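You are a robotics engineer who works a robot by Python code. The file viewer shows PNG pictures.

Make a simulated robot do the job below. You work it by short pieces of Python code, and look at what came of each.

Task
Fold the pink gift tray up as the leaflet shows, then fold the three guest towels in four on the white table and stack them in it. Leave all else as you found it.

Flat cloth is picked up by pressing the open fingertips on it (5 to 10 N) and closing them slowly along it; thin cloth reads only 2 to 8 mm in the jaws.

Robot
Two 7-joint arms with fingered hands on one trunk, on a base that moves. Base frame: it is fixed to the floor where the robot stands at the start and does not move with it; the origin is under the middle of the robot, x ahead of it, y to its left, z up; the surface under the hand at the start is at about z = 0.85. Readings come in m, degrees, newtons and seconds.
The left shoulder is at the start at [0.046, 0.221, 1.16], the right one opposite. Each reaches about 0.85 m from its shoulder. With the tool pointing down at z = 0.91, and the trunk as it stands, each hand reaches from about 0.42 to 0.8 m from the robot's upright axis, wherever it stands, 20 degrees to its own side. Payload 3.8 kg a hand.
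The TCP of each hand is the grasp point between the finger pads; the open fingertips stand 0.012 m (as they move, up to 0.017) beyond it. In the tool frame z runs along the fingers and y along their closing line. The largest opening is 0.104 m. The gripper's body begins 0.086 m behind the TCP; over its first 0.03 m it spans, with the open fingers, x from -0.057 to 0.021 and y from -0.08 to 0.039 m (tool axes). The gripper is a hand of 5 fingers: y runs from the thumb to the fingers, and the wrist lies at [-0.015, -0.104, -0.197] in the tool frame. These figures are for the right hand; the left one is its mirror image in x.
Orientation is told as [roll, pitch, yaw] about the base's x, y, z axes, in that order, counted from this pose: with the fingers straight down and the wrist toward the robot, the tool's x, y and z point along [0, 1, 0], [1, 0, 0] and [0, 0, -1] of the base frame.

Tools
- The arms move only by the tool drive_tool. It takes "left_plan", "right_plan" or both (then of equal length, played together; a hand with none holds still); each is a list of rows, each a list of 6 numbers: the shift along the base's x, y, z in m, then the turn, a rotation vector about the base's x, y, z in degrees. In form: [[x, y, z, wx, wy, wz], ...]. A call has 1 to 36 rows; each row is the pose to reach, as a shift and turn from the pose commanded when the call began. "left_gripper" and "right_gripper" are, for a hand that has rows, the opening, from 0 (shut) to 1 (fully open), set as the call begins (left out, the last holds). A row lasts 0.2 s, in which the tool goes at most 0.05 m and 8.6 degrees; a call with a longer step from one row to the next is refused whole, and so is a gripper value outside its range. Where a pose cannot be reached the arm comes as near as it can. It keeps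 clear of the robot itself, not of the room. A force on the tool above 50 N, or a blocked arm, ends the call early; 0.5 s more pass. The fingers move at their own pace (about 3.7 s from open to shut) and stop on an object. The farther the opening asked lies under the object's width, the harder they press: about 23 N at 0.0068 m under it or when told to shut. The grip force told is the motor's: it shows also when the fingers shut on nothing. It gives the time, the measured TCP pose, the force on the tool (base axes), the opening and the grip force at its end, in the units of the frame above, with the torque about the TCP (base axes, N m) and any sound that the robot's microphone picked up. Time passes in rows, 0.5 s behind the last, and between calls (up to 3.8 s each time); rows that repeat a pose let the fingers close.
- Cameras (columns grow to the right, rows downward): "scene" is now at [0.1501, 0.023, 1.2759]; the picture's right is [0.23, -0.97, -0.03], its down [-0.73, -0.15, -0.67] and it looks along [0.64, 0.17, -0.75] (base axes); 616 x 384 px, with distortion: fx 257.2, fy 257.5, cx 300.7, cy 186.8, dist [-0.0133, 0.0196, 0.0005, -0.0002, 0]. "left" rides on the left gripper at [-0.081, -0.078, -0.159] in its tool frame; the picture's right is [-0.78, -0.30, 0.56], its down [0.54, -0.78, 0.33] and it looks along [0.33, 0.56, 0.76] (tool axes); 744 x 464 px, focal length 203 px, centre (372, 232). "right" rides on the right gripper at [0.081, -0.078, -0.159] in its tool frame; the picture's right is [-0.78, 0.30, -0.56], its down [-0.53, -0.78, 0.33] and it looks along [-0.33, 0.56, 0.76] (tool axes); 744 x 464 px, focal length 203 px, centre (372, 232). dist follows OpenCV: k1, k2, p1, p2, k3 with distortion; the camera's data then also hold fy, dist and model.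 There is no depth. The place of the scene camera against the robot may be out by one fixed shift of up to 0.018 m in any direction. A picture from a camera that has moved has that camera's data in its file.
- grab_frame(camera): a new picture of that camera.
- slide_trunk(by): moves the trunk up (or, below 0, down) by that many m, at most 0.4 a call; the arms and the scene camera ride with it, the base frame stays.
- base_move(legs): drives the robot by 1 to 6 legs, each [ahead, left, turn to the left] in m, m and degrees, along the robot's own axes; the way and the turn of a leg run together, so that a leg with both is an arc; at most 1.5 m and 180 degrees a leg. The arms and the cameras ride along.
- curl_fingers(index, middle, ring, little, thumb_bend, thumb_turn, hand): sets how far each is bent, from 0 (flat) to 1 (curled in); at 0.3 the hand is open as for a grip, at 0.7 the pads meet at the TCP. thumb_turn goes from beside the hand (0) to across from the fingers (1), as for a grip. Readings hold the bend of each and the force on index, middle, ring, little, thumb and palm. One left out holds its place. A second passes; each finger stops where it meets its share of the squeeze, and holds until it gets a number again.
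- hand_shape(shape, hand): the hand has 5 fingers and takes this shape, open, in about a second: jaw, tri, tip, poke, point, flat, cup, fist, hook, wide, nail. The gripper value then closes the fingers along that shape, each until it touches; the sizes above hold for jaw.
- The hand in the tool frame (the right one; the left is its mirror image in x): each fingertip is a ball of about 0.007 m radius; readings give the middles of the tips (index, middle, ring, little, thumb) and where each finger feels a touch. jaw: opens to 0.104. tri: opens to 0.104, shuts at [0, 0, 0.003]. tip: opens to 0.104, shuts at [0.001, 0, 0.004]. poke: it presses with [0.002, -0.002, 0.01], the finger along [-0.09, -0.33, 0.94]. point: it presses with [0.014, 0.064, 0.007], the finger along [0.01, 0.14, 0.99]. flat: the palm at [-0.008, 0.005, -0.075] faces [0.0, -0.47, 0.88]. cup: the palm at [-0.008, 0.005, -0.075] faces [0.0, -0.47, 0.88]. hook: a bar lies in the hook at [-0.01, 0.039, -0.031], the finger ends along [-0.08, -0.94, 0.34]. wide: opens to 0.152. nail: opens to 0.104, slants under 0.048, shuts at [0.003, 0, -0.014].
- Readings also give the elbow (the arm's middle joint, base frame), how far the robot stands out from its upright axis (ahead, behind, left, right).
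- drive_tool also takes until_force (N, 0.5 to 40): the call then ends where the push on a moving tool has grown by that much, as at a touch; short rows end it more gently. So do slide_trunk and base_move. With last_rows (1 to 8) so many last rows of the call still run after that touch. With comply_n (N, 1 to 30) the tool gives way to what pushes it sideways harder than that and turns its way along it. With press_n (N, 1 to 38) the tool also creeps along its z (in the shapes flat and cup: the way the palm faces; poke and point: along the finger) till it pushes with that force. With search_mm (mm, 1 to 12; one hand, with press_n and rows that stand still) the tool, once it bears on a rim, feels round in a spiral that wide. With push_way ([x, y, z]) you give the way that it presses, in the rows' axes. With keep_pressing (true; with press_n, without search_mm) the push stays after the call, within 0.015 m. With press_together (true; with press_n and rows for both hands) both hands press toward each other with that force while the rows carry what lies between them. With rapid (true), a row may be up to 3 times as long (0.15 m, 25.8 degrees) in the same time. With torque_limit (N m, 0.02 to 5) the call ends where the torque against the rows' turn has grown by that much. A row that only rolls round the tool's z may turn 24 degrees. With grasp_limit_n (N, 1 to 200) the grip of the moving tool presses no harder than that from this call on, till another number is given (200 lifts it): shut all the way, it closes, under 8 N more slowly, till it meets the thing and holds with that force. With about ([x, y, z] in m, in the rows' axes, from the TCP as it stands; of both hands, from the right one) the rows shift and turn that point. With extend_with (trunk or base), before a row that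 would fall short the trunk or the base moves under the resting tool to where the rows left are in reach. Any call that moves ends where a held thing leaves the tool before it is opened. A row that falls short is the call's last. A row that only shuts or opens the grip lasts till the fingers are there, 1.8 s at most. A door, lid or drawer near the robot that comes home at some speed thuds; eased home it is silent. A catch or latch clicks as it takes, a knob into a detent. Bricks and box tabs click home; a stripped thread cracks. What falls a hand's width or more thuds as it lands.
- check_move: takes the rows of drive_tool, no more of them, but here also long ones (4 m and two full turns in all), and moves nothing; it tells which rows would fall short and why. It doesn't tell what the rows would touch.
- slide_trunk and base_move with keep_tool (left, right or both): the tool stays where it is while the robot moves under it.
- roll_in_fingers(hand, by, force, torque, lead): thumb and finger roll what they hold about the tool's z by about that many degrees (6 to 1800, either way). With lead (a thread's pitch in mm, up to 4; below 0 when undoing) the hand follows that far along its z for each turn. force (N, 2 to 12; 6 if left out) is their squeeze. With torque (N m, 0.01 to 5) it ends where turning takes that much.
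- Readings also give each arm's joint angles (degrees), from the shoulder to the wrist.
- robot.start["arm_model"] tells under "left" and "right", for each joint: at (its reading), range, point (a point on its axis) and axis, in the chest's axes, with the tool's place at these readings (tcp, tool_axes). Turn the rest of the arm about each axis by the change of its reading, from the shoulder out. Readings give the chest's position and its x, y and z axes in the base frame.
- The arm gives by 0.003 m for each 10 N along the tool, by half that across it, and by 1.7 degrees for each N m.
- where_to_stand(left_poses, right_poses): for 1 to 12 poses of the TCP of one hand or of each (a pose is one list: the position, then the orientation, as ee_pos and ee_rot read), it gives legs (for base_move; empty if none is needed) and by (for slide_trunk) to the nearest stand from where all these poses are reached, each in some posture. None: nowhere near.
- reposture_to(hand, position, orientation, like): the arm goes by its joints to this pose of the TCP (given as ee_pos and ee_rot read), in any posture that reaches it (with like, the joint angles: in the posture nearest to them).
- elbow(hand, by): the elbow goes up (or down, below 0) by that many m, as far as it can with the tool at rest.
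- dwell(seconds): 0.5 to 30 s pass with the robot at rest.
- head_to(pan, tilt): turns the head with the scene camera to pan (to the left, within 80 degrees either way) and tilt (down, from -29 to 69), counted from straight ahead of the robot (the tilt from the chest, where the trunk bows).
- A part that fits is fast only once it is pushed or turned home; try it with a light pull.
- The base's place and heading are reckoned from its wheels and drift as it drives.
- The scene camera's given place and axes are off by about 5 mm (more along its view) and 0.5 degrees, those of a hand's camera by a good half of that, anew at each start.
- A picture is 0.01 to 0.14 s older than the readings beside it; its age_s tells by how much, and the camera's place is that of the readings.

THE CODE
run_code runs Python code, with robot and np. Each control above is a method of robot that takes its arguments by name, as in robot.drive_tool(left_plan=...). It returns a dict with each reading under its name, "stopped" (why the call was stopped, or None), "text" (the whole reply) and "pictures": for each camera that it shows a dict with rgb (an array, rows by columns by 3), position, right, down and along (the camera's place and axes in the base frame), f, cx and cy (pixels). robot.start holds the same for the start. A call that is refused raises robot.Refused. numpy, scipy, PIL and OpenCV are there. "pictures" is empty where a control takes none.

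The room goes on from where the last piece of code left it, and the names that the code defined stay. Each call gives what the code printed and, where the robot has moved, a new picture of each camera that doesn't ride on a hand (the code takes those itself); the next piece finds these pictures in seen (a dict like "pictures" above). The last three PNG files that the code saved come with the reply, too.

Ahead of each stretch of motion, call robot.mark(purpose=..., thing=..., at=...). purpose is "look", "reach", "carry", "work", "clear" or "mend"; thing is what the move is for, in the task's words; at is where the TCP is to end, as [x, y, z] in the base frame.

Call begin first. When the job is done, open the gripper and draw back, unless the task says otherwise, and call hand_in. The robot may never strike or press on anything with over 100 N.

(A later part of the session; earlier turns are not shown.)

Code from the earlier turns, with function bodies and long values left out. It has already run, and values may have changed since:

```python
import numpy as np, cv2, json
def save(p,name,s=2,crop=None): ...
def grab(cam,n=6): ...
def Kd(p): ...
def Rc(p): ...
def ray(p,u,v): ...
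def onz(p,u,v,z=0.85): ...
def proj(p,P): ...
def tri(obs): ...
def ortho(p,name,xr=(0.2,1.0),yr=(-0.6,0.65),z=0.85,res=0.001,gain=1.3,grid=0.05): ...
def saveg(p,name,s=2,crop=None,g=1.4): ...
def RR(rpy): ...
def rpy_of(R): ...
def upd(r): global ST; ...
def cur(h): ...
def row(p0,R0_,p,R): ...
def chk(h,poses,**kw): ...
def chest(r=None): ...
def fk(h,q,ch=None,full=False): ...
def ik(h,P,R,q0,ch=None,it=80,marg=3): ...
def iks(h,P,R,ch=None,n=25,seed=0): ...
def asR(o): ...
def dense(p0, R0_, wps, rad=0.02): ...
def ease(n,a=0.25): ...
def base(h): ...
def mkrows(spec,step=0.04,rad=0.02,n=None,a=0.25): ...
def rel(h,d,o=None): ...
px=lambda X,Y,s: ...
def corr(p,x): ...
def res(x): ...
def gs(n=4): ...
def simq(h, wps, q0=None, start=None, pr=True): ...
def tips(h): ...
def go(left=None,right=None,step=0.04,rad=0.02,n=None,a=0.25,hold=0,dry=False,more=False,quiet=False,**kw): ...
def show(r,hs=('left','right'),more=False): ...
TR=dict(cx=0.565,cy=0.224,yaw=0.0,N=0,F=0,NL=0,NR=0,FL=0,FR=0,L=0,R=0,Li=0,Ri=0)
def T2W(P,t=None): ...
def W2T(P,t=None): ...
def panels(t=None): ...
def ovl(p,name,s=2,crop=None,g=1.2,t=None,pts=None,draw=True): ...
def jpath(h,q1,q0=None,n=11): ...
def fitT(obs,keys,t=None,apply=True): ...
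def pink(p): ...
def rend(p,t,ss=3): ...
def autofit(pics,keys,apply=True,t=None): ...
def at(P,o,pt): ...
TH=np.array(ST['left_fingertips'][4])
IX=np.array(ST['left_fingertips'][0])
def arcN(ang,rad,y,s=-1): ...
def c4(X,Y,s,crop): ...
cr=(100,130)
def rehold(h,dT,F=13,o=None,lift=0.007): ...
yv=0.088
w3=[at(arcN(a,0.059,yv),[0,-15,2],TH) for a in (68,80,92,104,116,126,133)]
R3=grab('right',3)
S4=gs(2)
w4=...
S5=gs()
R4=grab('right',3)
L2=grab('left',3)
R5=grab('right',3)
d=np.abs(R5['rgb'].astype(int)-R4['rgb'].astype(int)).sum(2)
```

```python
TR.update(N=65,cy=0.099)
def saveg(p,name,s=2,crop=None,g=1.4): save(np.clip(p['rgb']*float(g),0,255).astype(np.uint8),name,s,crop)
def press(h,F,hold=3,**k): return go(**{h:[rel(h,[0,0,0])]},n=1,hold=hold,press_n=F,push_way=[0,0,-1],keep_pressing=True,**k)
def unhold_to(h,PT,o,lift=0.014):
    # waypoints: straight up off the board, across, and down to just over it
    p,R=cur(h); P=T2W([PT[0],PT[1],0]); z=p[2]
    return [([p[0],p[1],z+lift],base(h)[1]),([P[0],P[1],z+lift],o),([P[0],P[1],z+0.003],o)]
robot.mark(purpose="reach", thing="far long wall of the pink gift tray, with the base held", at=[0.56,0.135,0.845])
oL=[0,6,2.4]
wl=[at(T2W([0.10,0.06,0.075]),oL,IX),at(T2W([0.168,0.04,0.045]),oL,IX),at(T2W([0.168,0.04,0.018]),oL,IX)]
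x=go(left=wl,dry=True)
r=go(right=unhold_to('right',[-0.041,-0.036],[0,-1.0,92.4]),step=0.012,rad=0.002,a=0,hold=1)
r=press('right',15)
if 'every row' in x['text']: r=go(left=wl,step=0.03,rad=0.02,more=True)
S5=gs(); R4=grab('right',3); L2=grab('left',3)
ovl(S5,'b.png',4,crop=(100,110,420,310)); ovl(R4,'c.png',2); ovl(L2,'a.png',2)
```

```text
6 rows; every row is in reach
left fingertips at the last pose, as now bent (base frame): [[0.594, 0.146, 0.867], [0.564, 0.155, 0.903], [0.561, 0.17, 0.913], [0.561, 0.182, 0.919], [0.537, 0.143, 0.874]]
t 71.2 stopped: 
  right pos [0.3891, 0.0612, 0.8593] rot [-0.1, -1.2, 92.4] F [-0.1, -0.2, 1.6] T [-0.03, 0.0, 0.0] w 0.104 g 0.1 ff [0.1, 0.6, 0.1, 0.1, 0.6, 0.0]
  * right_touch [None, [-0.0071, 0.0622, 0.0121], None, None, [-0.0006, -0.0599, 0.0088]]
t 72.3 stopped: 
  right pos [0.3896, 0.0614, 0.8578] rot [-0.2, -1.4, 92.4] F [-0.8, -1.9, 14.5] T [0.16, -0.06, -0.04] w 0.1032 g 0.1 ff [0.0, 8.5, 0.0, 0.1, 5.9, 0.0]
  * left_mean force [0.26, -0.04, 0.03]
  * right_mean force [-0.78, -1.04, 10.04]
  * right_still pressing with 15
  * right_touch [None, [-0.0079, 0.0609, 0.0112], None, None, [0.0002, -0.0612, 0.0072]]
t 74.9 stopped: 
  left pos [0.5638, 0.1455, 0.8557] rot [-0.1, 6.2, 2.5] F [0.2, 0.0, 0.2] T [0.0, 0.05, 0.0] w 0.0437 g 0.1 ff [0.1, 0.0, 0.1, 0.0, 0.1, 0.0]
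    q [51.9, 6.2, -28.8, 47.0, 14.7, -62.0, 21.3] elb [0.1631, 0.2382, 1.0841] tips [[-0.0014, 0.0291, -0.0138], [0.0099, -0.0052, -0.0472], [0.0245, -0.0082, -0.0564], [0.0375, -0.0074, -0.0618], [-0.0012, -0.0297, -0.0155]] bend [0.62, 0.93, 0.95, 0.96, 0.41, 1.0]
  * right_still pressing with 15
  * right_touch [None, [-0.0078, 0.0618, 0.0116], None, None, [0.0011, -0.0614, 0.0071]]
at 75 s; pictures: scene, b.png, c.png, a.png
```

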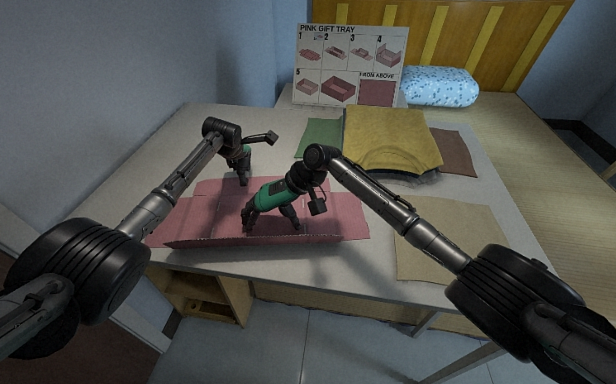

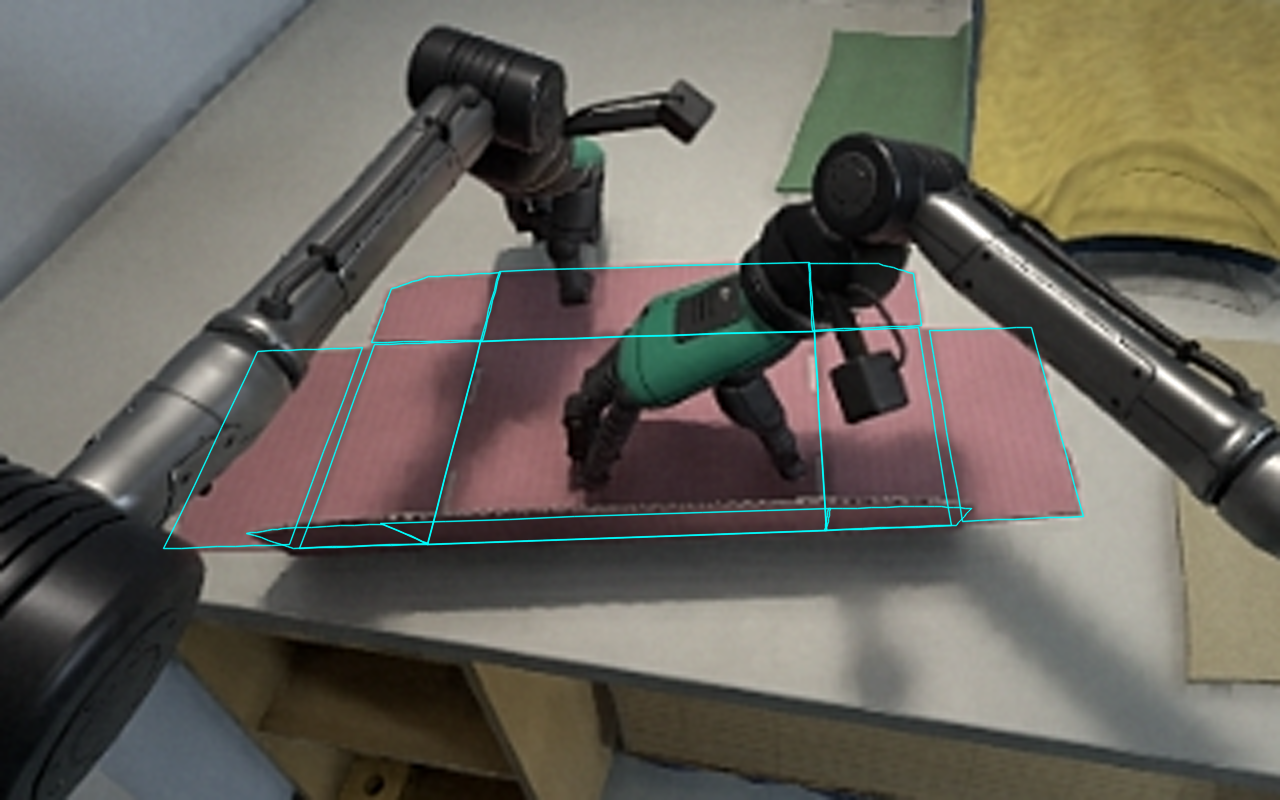

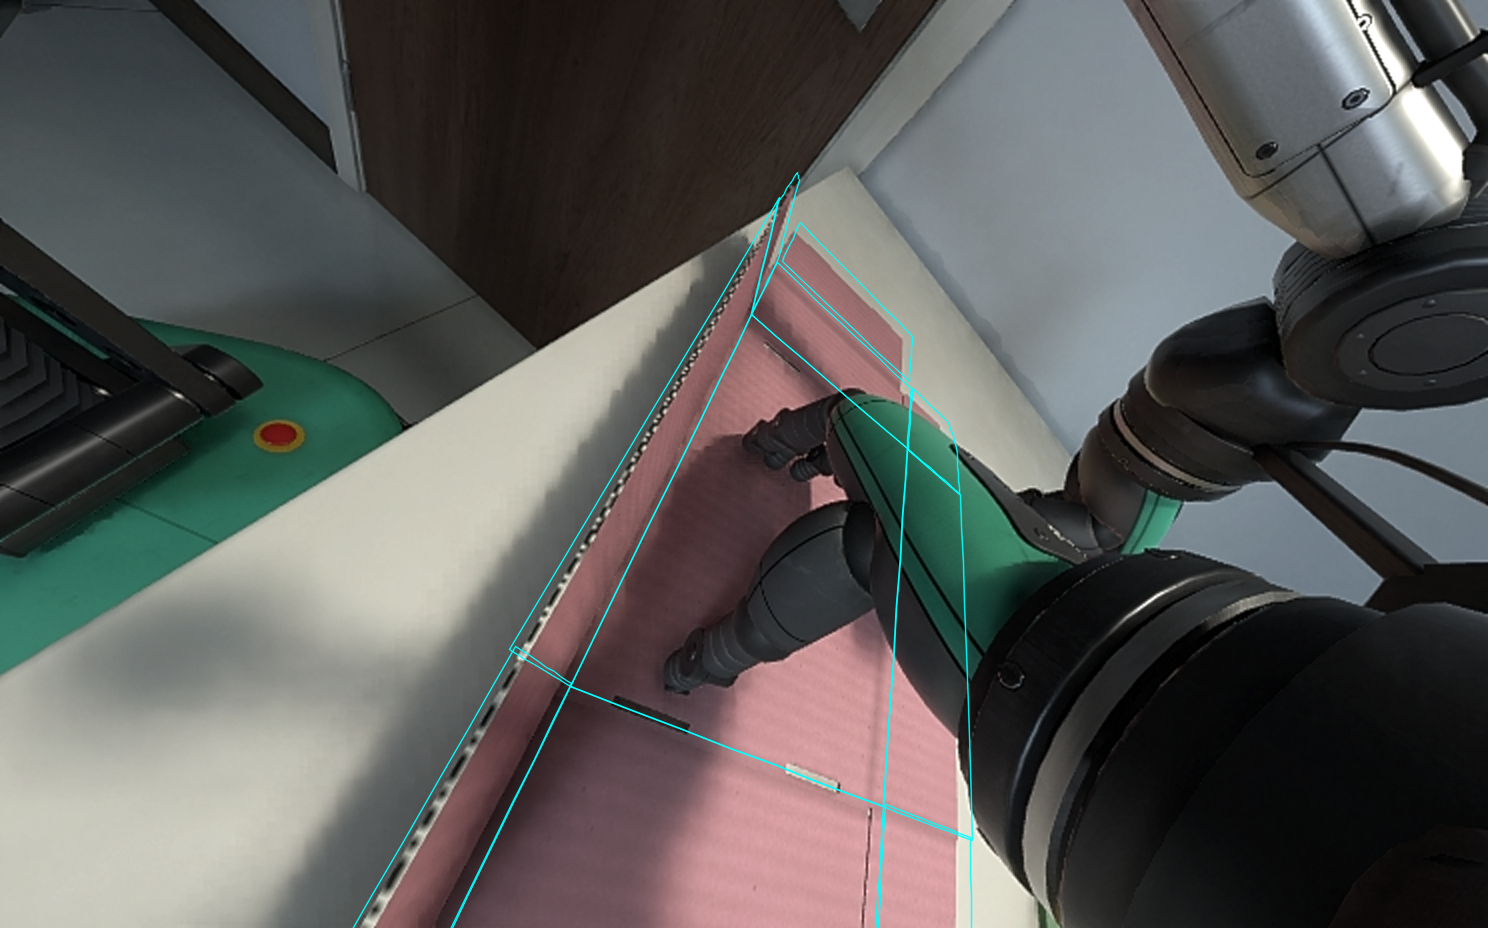

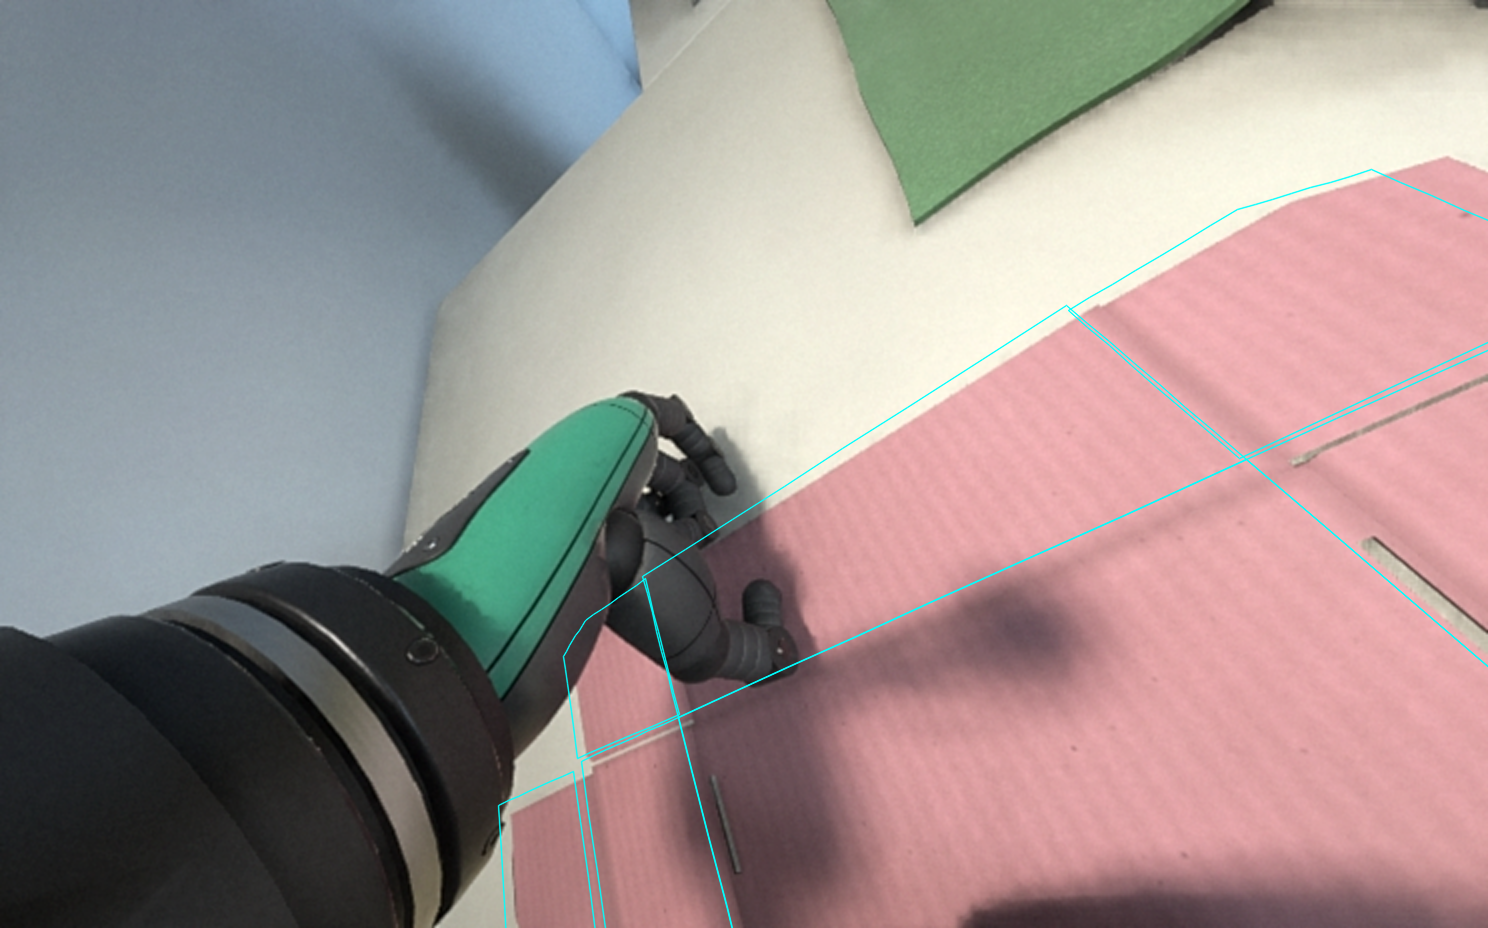

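```python
dX=T2W([1,0,0])-T2W([0,0,0]); dY=T2W([0,1,0])-T2W([0,0,0])
r=go(left=[rel('left',-0.004*dX+[0,0,-0.02])],step=0.003,a=0,until_force=2,more=True)
r=go(left=[rel('left',[0,0,0])],n=1,hold=2,press_n=3,push_way=[0,0,-1],more=True)
print(W2T(tips('left')[0]))
r=go(left=[rel('left',-0.018*dX)],step=0.002,a=0,until_force=4,more=True)
print(W2T(tips('left')[0]))
L2=grab('left',4); S5=gs()
saveg(L2,'a.png',8,crop=(310,200,470,320),g=1.5); ovl(S5,'b.png',4,crop=(100,110,420,310))
```

```text
t 76.6 stopped: stopped in row 6 (left hand): the force on the tool changed by as much as was asked; the commanded pose now li
  left pos [0.5615, 0.1457, 0.8457] rot [-0.1, 6.1, 2.4] F [0.9, -0.7, 1.8] T [0.03, 0.0, -0.01] w 0.0432 g 0.1 ff [1.9, 0.0, 0.0, 0.0, 0.1, 0.0]
    q [51.1, 6.1, -28.9, 46.4, 14.4, -60.7, 21.4] elb [0.161, 0.2368, 1.0799] tips [[-0.0014, 0.0291, -0.0138], [0.0099, -0.0052, -0.0472], [0.0245, -0.0082, -0.0564], [0.0375, -0.0074, -0.0618], [-0.0012, -0.0297, -0.0155]] bend [0.62, 0.93, 0.95, 0.96, 0.41, 1.0]
  * left_touch [[-0.0049, 0.0267, -0.0064], None, None, None, None]
  * right_still pressing with 15
  * right_touch [None, [-0.008, 0.0618, 0.0109], None, None, [0.003, -0.066, 0.0067]]
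t 77.5 stopped: 
  left pos [0.5618, 0.1456, 0.8454] rot [-0.1, 6.0, 2.5] F [0.8, 0.5, 3.3] T [0.0, -0.03, 0.01] w 0.0429 g 0.1 ff [3.2, 0.0, 0.0, 0.0, 0.0, 0.0]
    q [51.2, 6.0, -28.9, 46.1, 14.3, -60.5, 21.5] elb [0.161, 0.2369, 1.081] tips [[-0.0014, 0.0291, -0.0138], [0.0099, -0.0052, -0.0472], [0.0245, -0.0082, -0.0564], [0.0375, -0.0074, -0.0618], [-0.0012, -0.0297, -0.0155]] bend [0.63, 0.93, 0.95, 0.96, 0.41, 1.0]
  * left_mean force [0.89, 0.04, 2.3]
  * left_touch [[-0.0049, 0.0257, -0.0051], None, None, None, None]
  * right_mean force [-1.85, -4.04, 14.7]
  * right_still pressing with 15
  * right_touch [None, [-0.0077, 0.0626, 0.0112], None, None, [0.003, -0.0653, 0.0069]]
[0.16503627 0.03957309 0.00608503]
t 79.8 stopped: stopped in row 9 (left hand): the force on the tool changed by as much as was asked; the commanded pose now li
  left pos [0.5497, 0.1453, 0.8466] rot [-0.2, 6.0, 2.5] F [3.3, -0.6, 2.1] T [0.04, -0.03, -0.01] w 0.0439 g 0.0 ff [4.5, 0.1, 0.0, 0.0, 0.0, 0.0]
    q [47.7, 7.7, -28.8, 53.0, 13.9, -63.3, 22.7] elb [0.15, 0.2461, 1.0671] tips [[-0.001, 0.0299, -0.0137], [0.0099, -0.0052, -0.0472], [0.0245, -0.0082, -0.0564], [0.0375, -0.0074, -0.0618], [-0.0012, -0.0297, -0.0155]] bend [0.61, 0.93, 0.95, 0.96, 0.41, 1.0]
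  * left_touch [[0.0003, 0.0257, -0.0072], None, None, None, None]
  * right_still pressing with 15
  * right_touch [None, [-0.0081, 0.0627, 0.0109], None, None, [0.0023, -0.0652, 0.0077]]
[0.15371924 0.04021218 0.00710294]
at 80 s; pictures: scene, a.png, b.png
```

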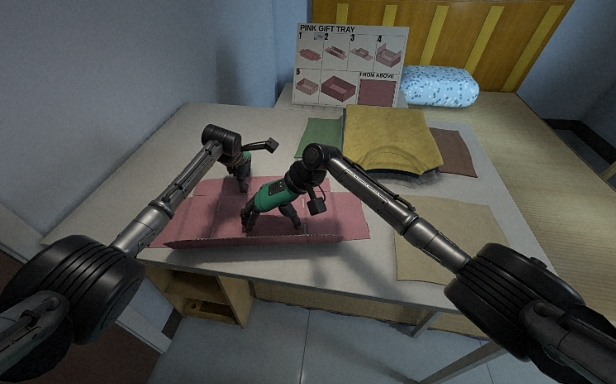

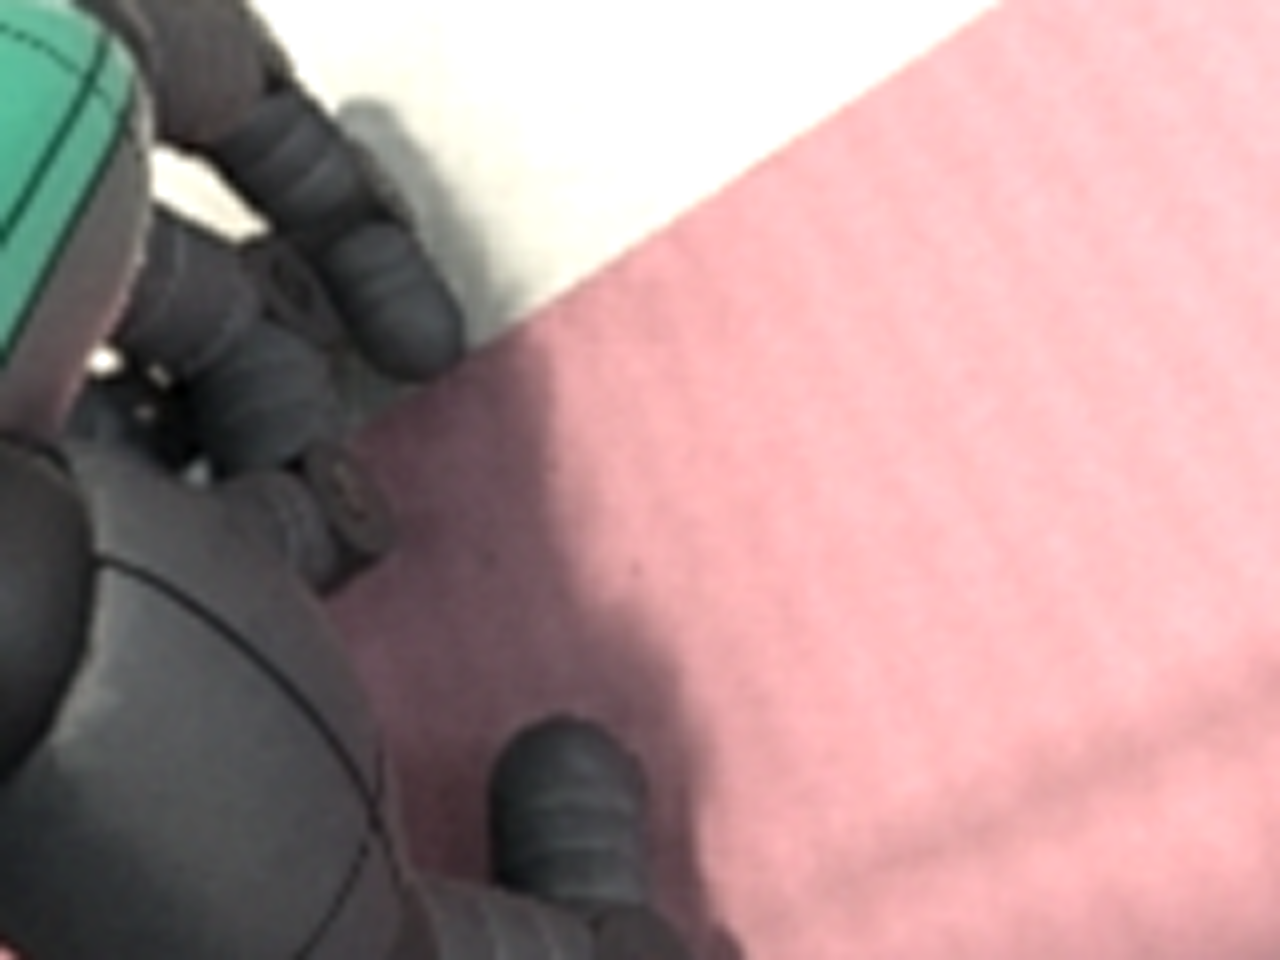

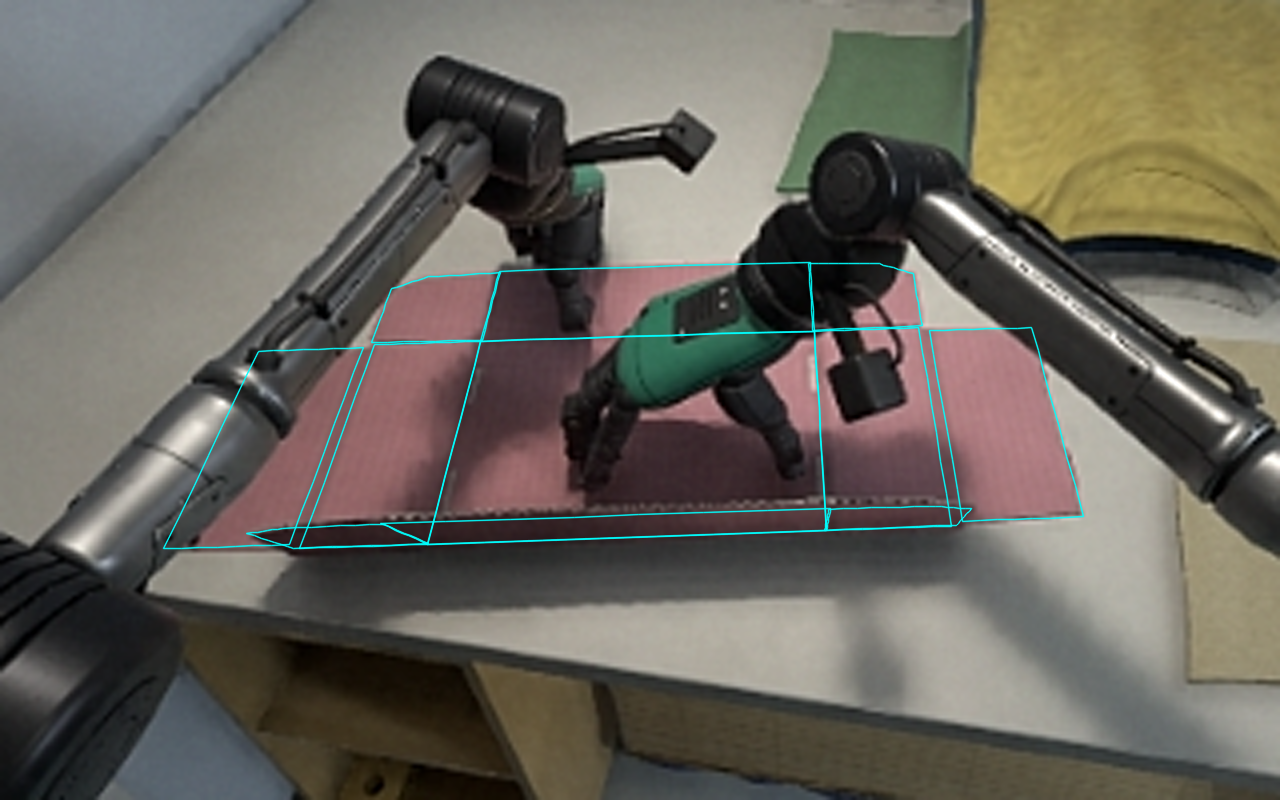

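```python
robot.mark(purpose="work", thing="far long wall of the pink gift tray, folded up", at=[0.43,0.19,0.86])
pw=[float(v) for v in -dX]
r=go(left=[rel('left',-0.0012*dX+[0,0,0.012])],n=5,a=0,press_n=4,push_way=pw,more=True)
print(W2T(tips('left')[0]))
L2=grab('left',4); S5=gs()
saveg(L2,'a.png',2,g=1.2); ovl(S5,'b.png',4,crop=(100,110,420,310))
```

```text
t 81.5 stopped: 
  left pos [0.5496, 0.1453, 0.8555] rot [-0.1, 6.2, 2.5] F [4.9, 0.2, -0.8] T [0.03, 0.08, -0.02] w 0.0437 g 0.0 ff [4.5, 0.1, 0.0, 0.1, 0.1, 0.0]
    q [47.9, 8.0, -28.6, 54.6, 14.0, -65.1, 22.7] elb [0.1499, 0.2472, 1.0679] tips [[-0.001, 0.0299, -0.0137], [0.0099, -0.0052, -0.0472], [0.0245, -0.0082, -0.0564], [0.0375, -0.0074, -0.0618], [-0.0012, -0.0297, -0.0155]] bend [0.62, 0.93, 0.95, 0.96, 0.41, 1.0]
  * left_touch [[0.0039, 0.0254, -0.0071], None, None, None, None]
  * right_still pressing with 15
  * right_touch [None, [-0.0089, 0.0614, 0.0115], None, None, [0.0029, -0.0646, 0.0073]]
[0.15365565 0.04019256 0.0158924 ]
at 82 s; pictures: scene, a.png, b.png
```

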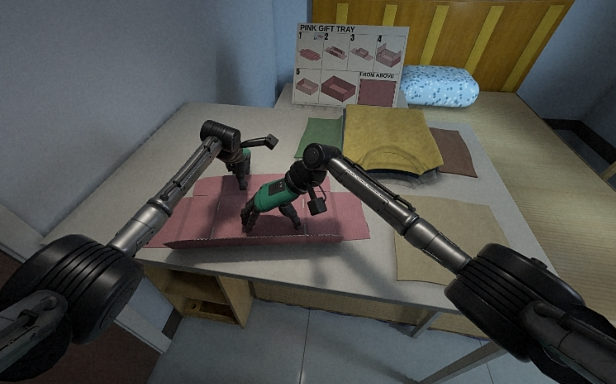

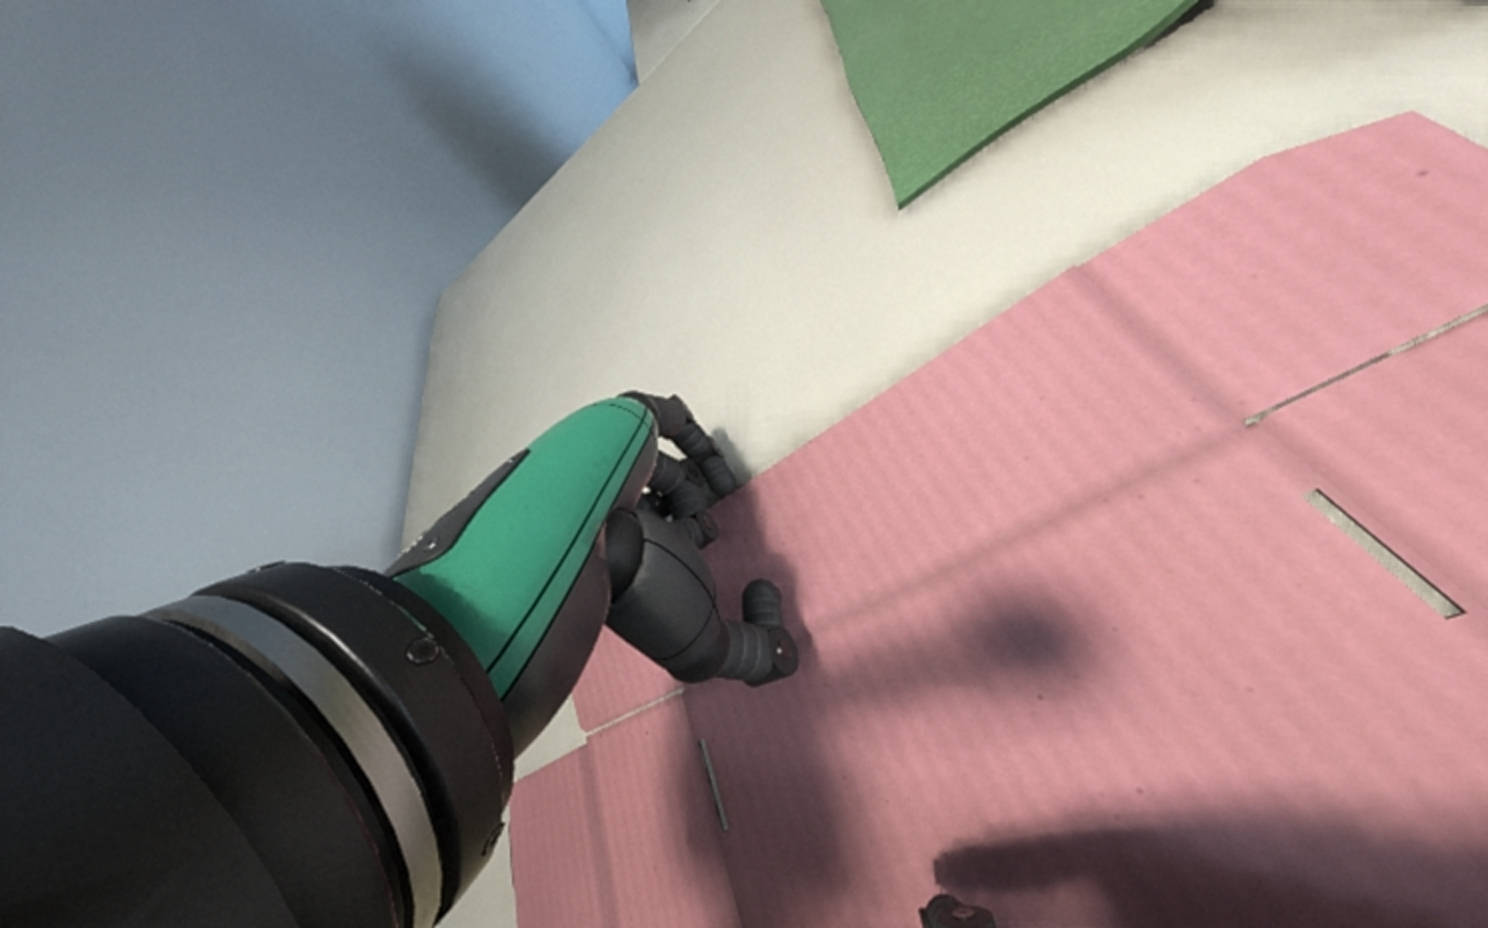

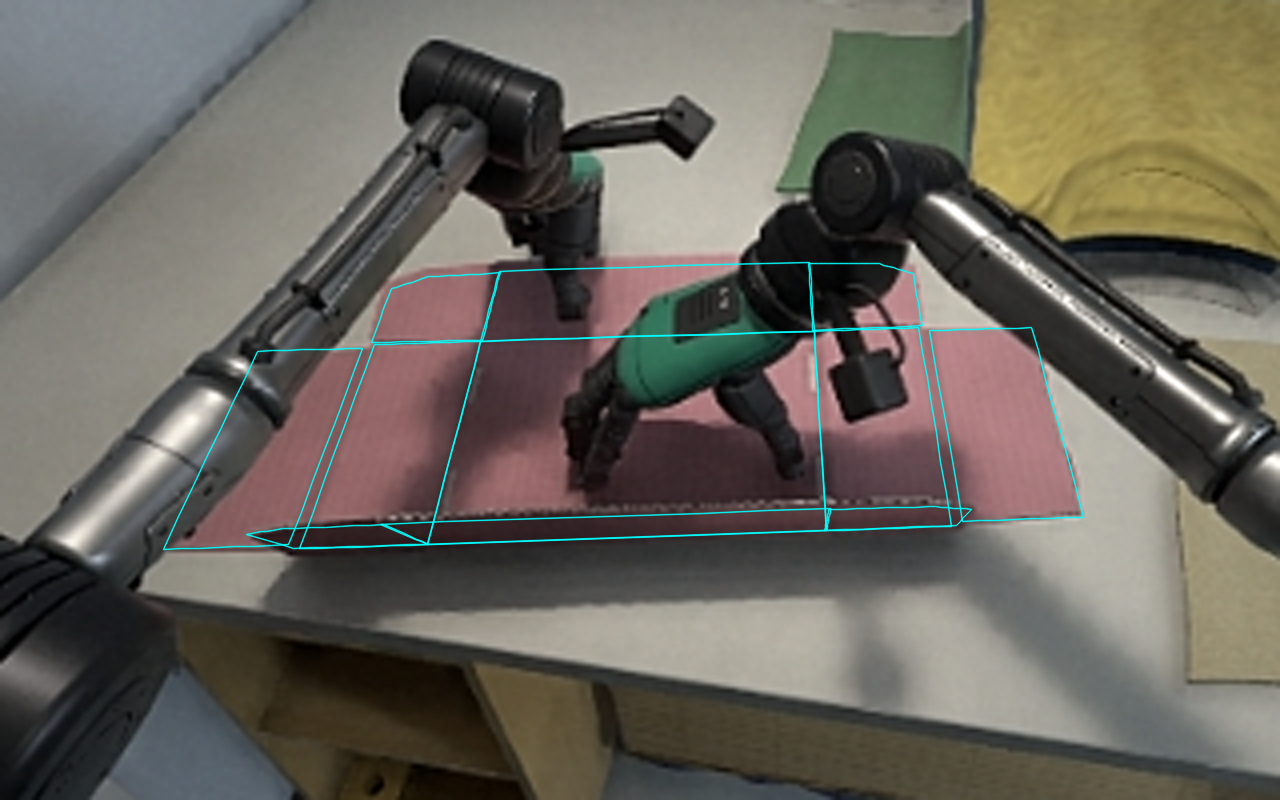

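```python
p0,R_=base('left'); a0=np.radians(8.5); Rw=0.072
w=[(p0+Rw*(np.cos(np.radians(a))-np.cos(a0))*dX+[0,0,Rw*(np.sin(np.radians(a))-np.sin(a0))],R_) for a in range(12,53,4)]
r=go(left=w,n=14,a=0,rad=0.002,press_n=4,push_way=pw,more=True)
print(W2T(tips('left')[0]))
L2=grab('left',3); S5=gs(3); TR['F']=50
ovl(L2,'a.png',2,g=1.2); ovl(S5,'b.png',4,crop=(100,110,420,310))
```

```text
t 87.0 stopped: 
  left pos [0.5157, 0.1438, 0.9013] rot [-0.1, 6.1, 2.7] F [0.3, -0.2, -0.2] T [0.03, 0.03, 0.0] w 0.0429 g 0.0 ff [0.0, 0.0, 0.0, 0.0, 0.0, 0.1]
    q [42.4, 12.2, -27.6, 73.3, 14.1, -76.8, 25.4] elb [0.1301, 0.269, 1.0489] tips [[-0.001, 0.0279, -0.0143], [0.0099, -0.0052, -0.0472], [0.0245, -0.0082, -0.0564], [0.0375, -0.0074, -0.0618], [-0.0012, -0.0297, -0.0155]] bend [0.63, 0.93, 0.95, 0.96, 0.41, 1.0]
  * right_still pressing with 15
  * right_touch [None, [-0.0078, 0.0618, 0.0117], None, None, [0.0035, -0.0651, 0.0066]]
[0.11778254 0.04023554 0.06255598]
at 87 s; pictures: scene, a.png, b.png
```

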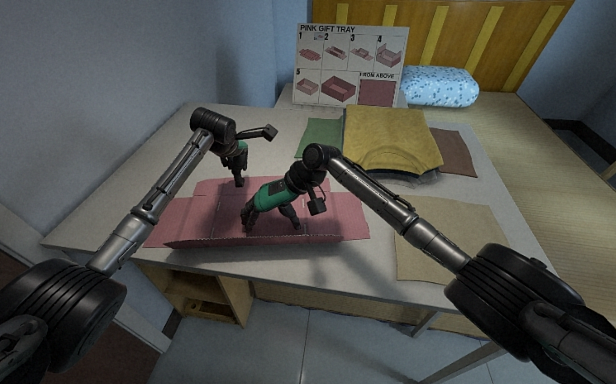

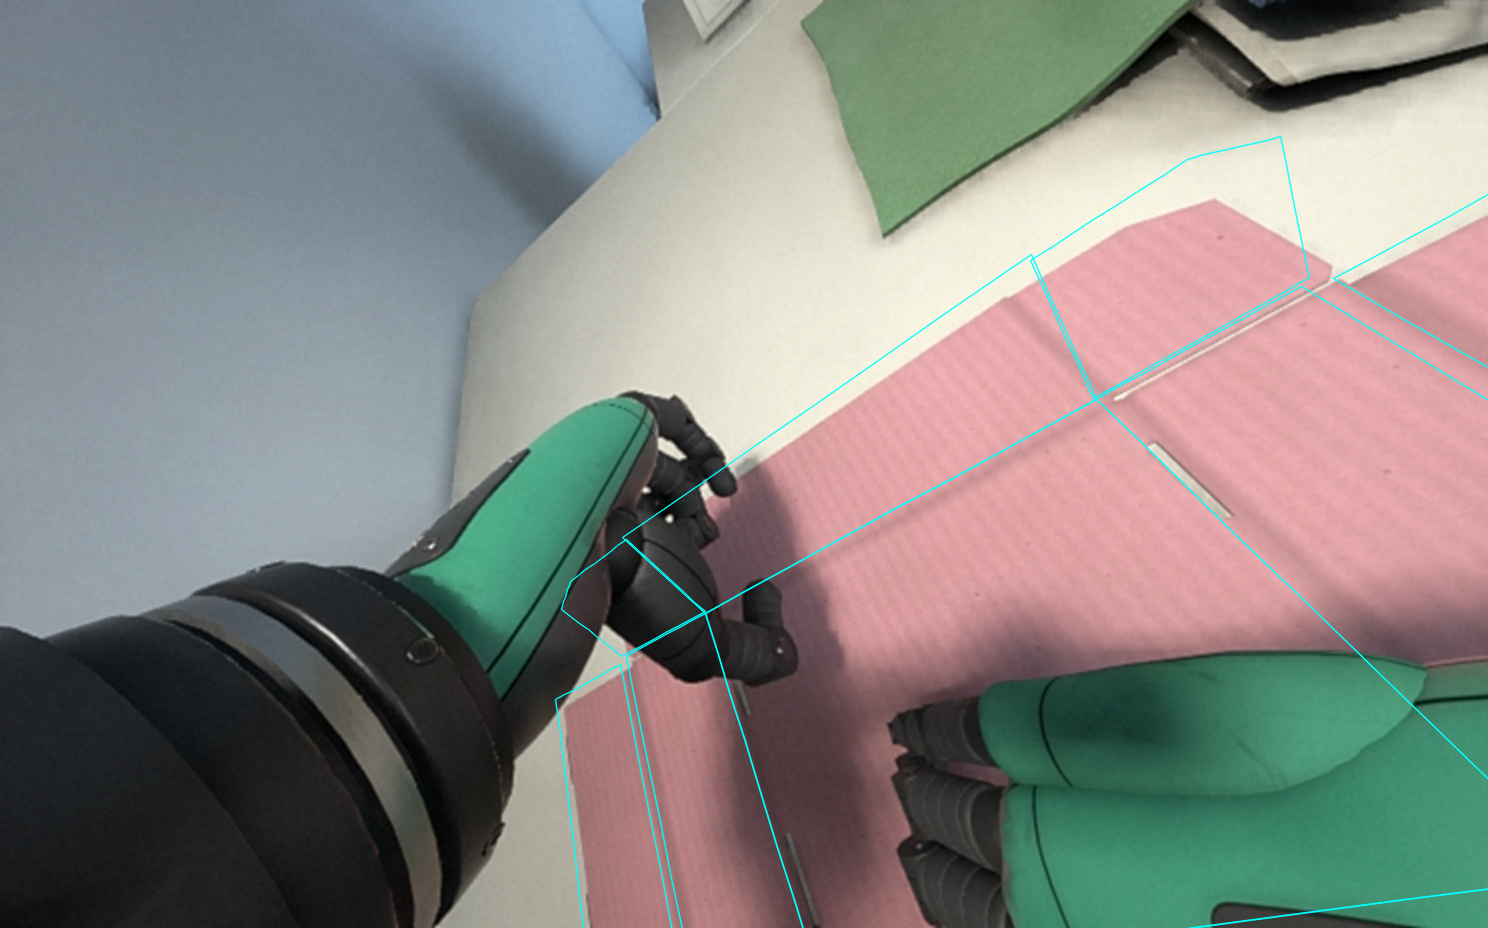

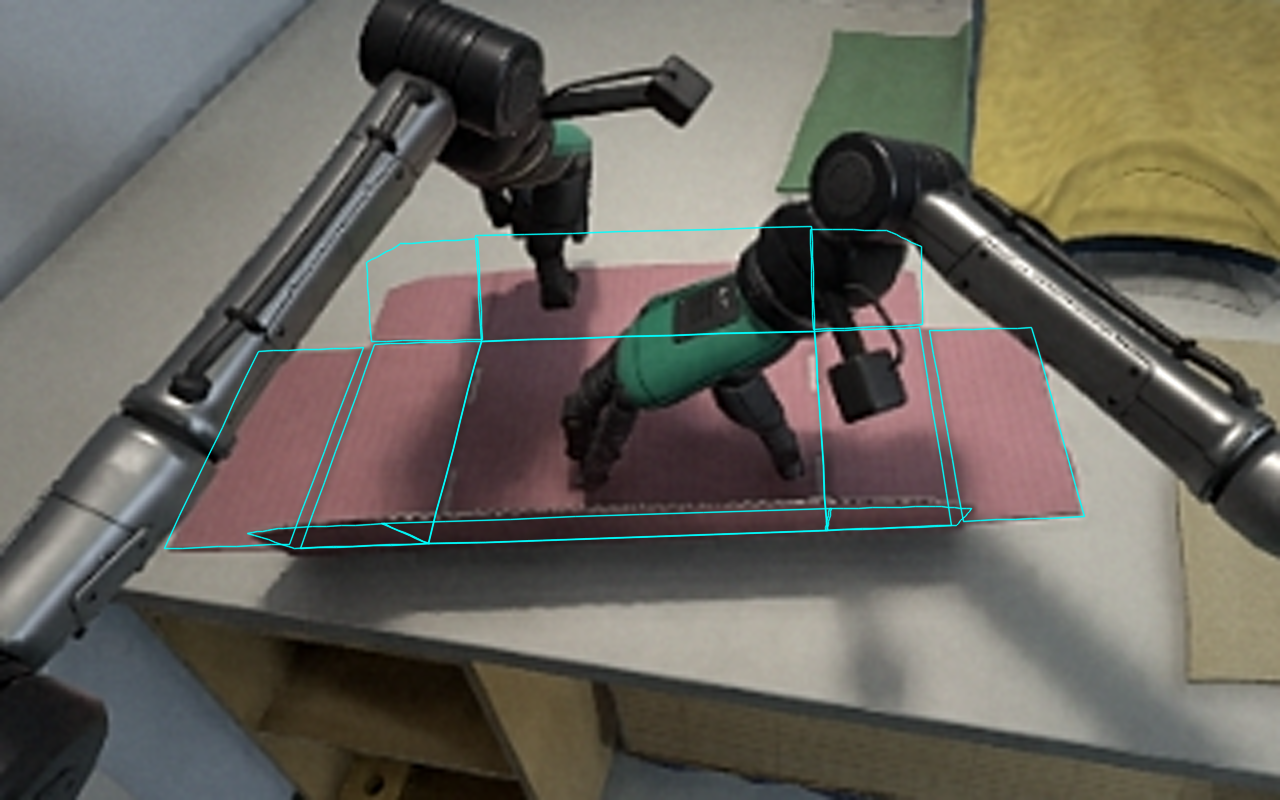

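```python
TR['F']=0
S5=gs(10)
def edge_x(p,y,x0,x1,z=0.0015):
    xs=np.linspace(x0,x1,121); out=[]
    v=p['rgb'].astype(np.float32); v=(v[...,0]-v[...,1])
    for yy in np.linspace(y-0.012,y+0.012,9):
        uv=proj(p,T2W(np.stack([xs,np.full_like(xs,yy),np.full_like(xs,z)],1))).astype(np.float32)
        out.append(cv2.remap(v,uv[:,0][None],uv[:,1][None],cv2.INTER_LINEAR)[0])
    pr=np.mean(out,0); hi=pr[:25].mean(); lo=pr[-25:].mean(); return round(x0+(x1-x0)*np.clip((pr-lo)/(hi-lo),0,1).mean(),4)
for nm,p in (('before',S4),('now',S5)):
    print(nm,[edge_x(p,y,0.133,0.175) for y in (0.135,0.0,-0.02)],[edge_x(p,y,0.06,0.10) for y in (-0.23,)])
L2=grab('left',6); saveg(L2,'a.png',6,crop=(480,80,744,260),g=1.1)
```

```text
before [np.float32(0.1507), np.float32(0.1535), np.float32(0.1465)] [np.float32(0.0781)]
now [np.float32(0.1503), np.float32(0.1543), np.float32(0.1554)] [np.float32(0.0784)]
at 90 s; pictures: a.png
```

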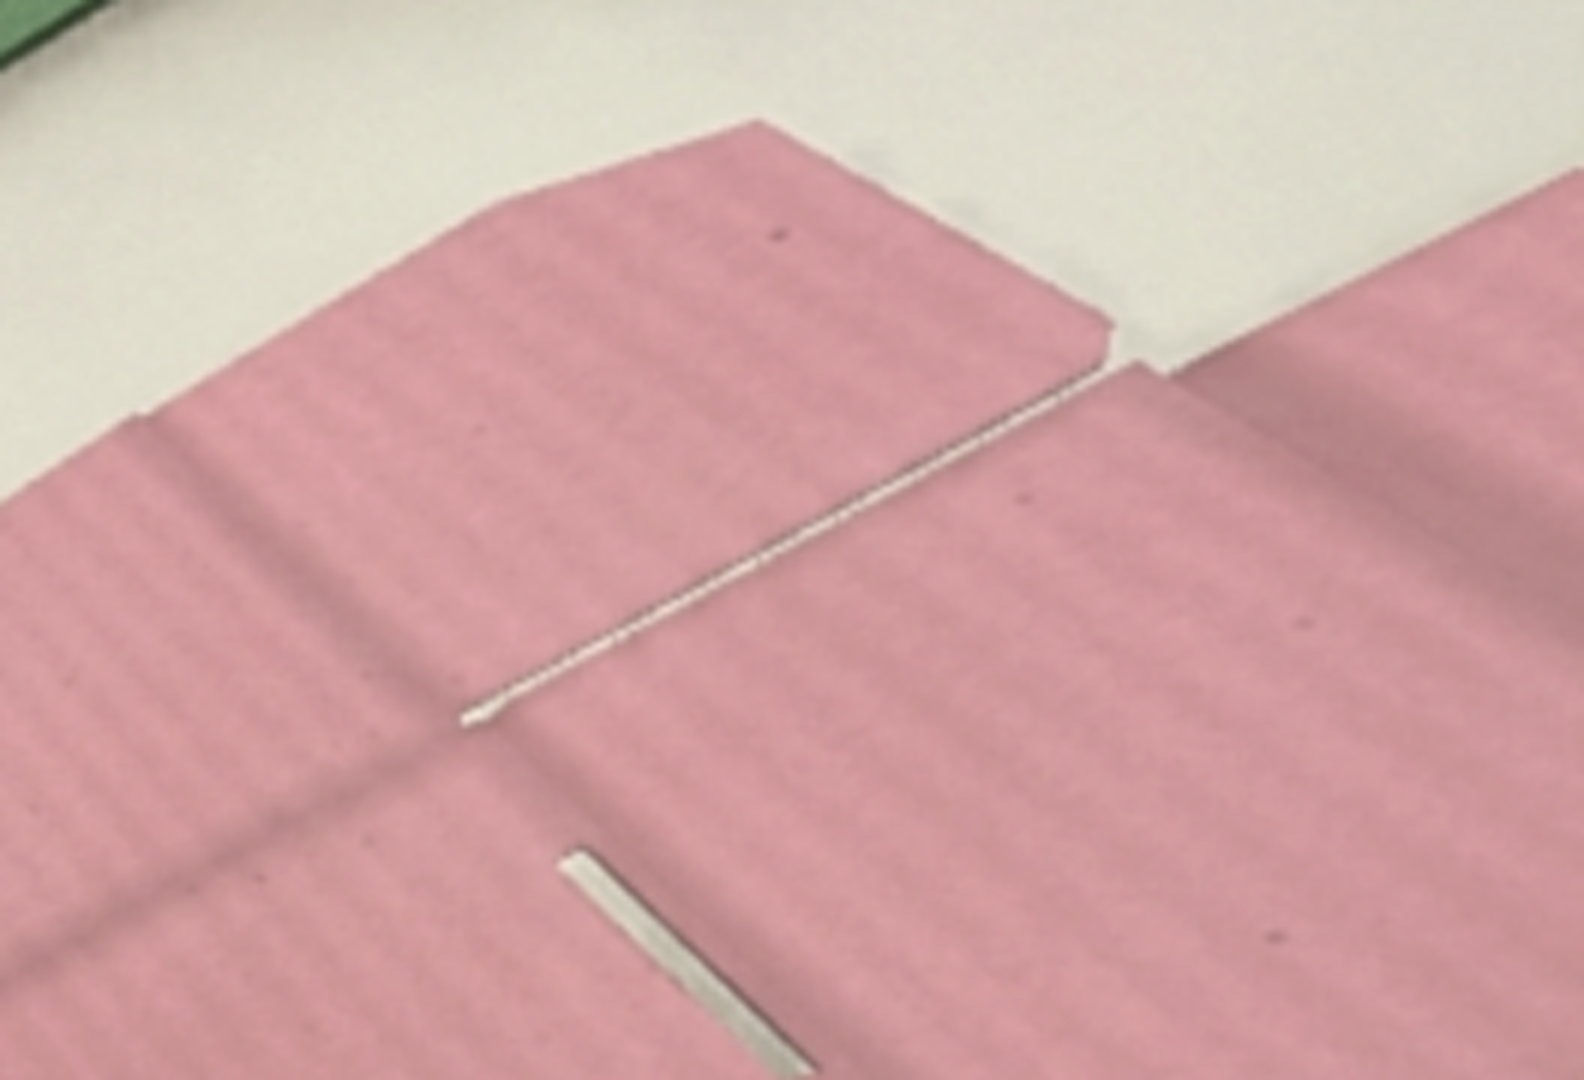

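```python
robot.mark(purpose="mend", thing="far long wall of the pink gift tray, edge taken again", at=[0.555,0.145,0.846])
oL=[0,8,-23]
wl=[at(T2W([0.158,0.03,0.045]),[0,7,-12],IX),at(T2W([0.161,0.025,0.013]),oL,IX)]
x=go(left=wl,dry=True)
if 'every row' in x['text']:
    r=go(left=wl,step=0.025,rad=0.015)
    r=press('right',20,hold=2)
    r=go(left=[rel('left',[0,0,-0.014])],step=0.003,a=0,until_force=2)
    r=go(left=[rel('left',[0,0,0])],n=1,hold=3,press_n=5,push_way=[0,0,-1])
    print(W2T(tips('left')[0]))
    r=go(left=[rel('left',-0.016*dX+[0,0,-0.0008])],step=0.002,a=0,until_force=8,more=True)
    print(W2T(tips('left')[0]))
L2=grab('left',4); S5=gs()
saveg(L2,'a.png',8,crop=(310,200,470,320),g=1.5); ovl(S5,'b.png',4,crop=(100,110,420,310))
```

```text
5 rows; every row is in reach
left fingertips at the last pose, as now bent (base frame): [[0.589, 0.131, 0.861], [0.568, 0.151, 0.899], [0.572, 0.167, 0.908], [0.577, 0.177, 0.914], [0.537, 0.153, 0.871]]
t 91.5 stopped: 
  left pos [0.5614, 0.1431, 0.8516] rot [0.0, 8.5, -22.8] F [0.3, -0.4, 0.0] T [0.05, 0.04, 0.0] w 0.0429 g 0.0 ff [0.1, 0.0, 0.1, 0.0, 0.1, 0.0]
  * right_still pressing with 15
  * right_touch [None, [-0.0076, 0.0616, 0.0112], None, None, [0.0033, -0.0652, 0.0064]]
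t 92.2 stopped: 
  right pos [0.3901, 0.0611, 0.8584] rot [-0.3, -1.4, 92.6] F [-2.0, -3.7, 20.5] T [0.03, -0.05, 0.1] w 0.0952 g 0.1 ff [0.1, 11.1, 0.1, 0.0, 9.3, 0.0]
  * left_mean force [0.34, -0.24, -0.06]
  * right_mean force [-2.06, -3.55, 18.6]
  * right_still pressing with 20
  * right_touch [None, [-0.0084, 0.0618, 0.0113], None, None, [0.0027, -0.0644, 0.0076]]
t 93.7 stopped: stopped in row 5 (left hand): the force on the tool changed by as much as was asked; the commanded pose now li
  left pos [0.5613, 0.1441, 0.8458] rot [0.1, 8.4, -22.7] F [0.6, -0.5, 1.5] T [0.01, 0.03, -0.02] w 0.0426 g 0.0 ff [1.6, 0.0, 0.1, 0.0, 0.1, 0.1]
  * left_touch [[-0.005, 0.026, -0.007], None, None, None, None]
  * right_still pressing with 20
  * right_touch [None, [-0.0085, 0.0619, 0.0105], None, None, [0.0031, -0.0649, 0.0073]]
t 94.6 stopped: 
  left pos [0.5617, 0.1438, 0.8455] rot [0.1, 8.2, -22.8] F [-0.7, -0.1, 4.5] T [-0.04, -0.04, -0.03] w 0.0424 g 0.0 ff [4.4, 0.0, 0.0, 0.0, 0.0, 0.0]
  * left_mean force [-0.35, -0.28, 3.63]
  * left_touch [[-0.0049, 0.0272, -0.0074], None, None, None, None]
  * right_mean force [-1.66, -3.3, 19.7]
  * right_still pressing with 20
  * right_touch [None, [-0.0073, 0.0616, 0.0107], None, None, [0.0028, -0.0647, 0.0069]]
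[0.16121153 0.02516517 0.00550207]
t 97.1 stopped: stopped in row 9 (left hand): the force on the tool changed by as much as was asked; the commanded pose now li
  left pos [0.553, 0.1429, 0.8478] rot [0.3, 7.4, -22.4] F [4.3, -1.0, 0.1] T [0.06, 0.05, 0.05] w 0.0463 g 0.1 ff [4.2, 0.0, 0.0, 0.0, 0.0, 0.1]
    q [52.6, 7.7, -27.2, 44.0, 30.6, -60.2, -11.2] elb [0.165, 0.246, 1.0872] tips [[-0.0013, 0.0298, -0.0133], [0.0099, -0.0052, -0.0472], [0.0245, -0.0082, -0.0564], [0.0375, -0.0074, -0.0618], [-0.0012, -0.0297, -0.0155]] bend [0.6, 0.93, 0.95, 0.96, 0.41, 1.0]
  * left_touch [[-0.0042, 0.0267, -0.0046], None, None, None, None]
  * right_still pressing with 20
  * right_touch [None, [-0.0087, 0.0624, 0.0111], None, None, [0.0043, -0.066, 0.0065]]
[0.15354186 0.02421697 0.00714419]
at 97 s; pictures: scene, a.png, b.png
```

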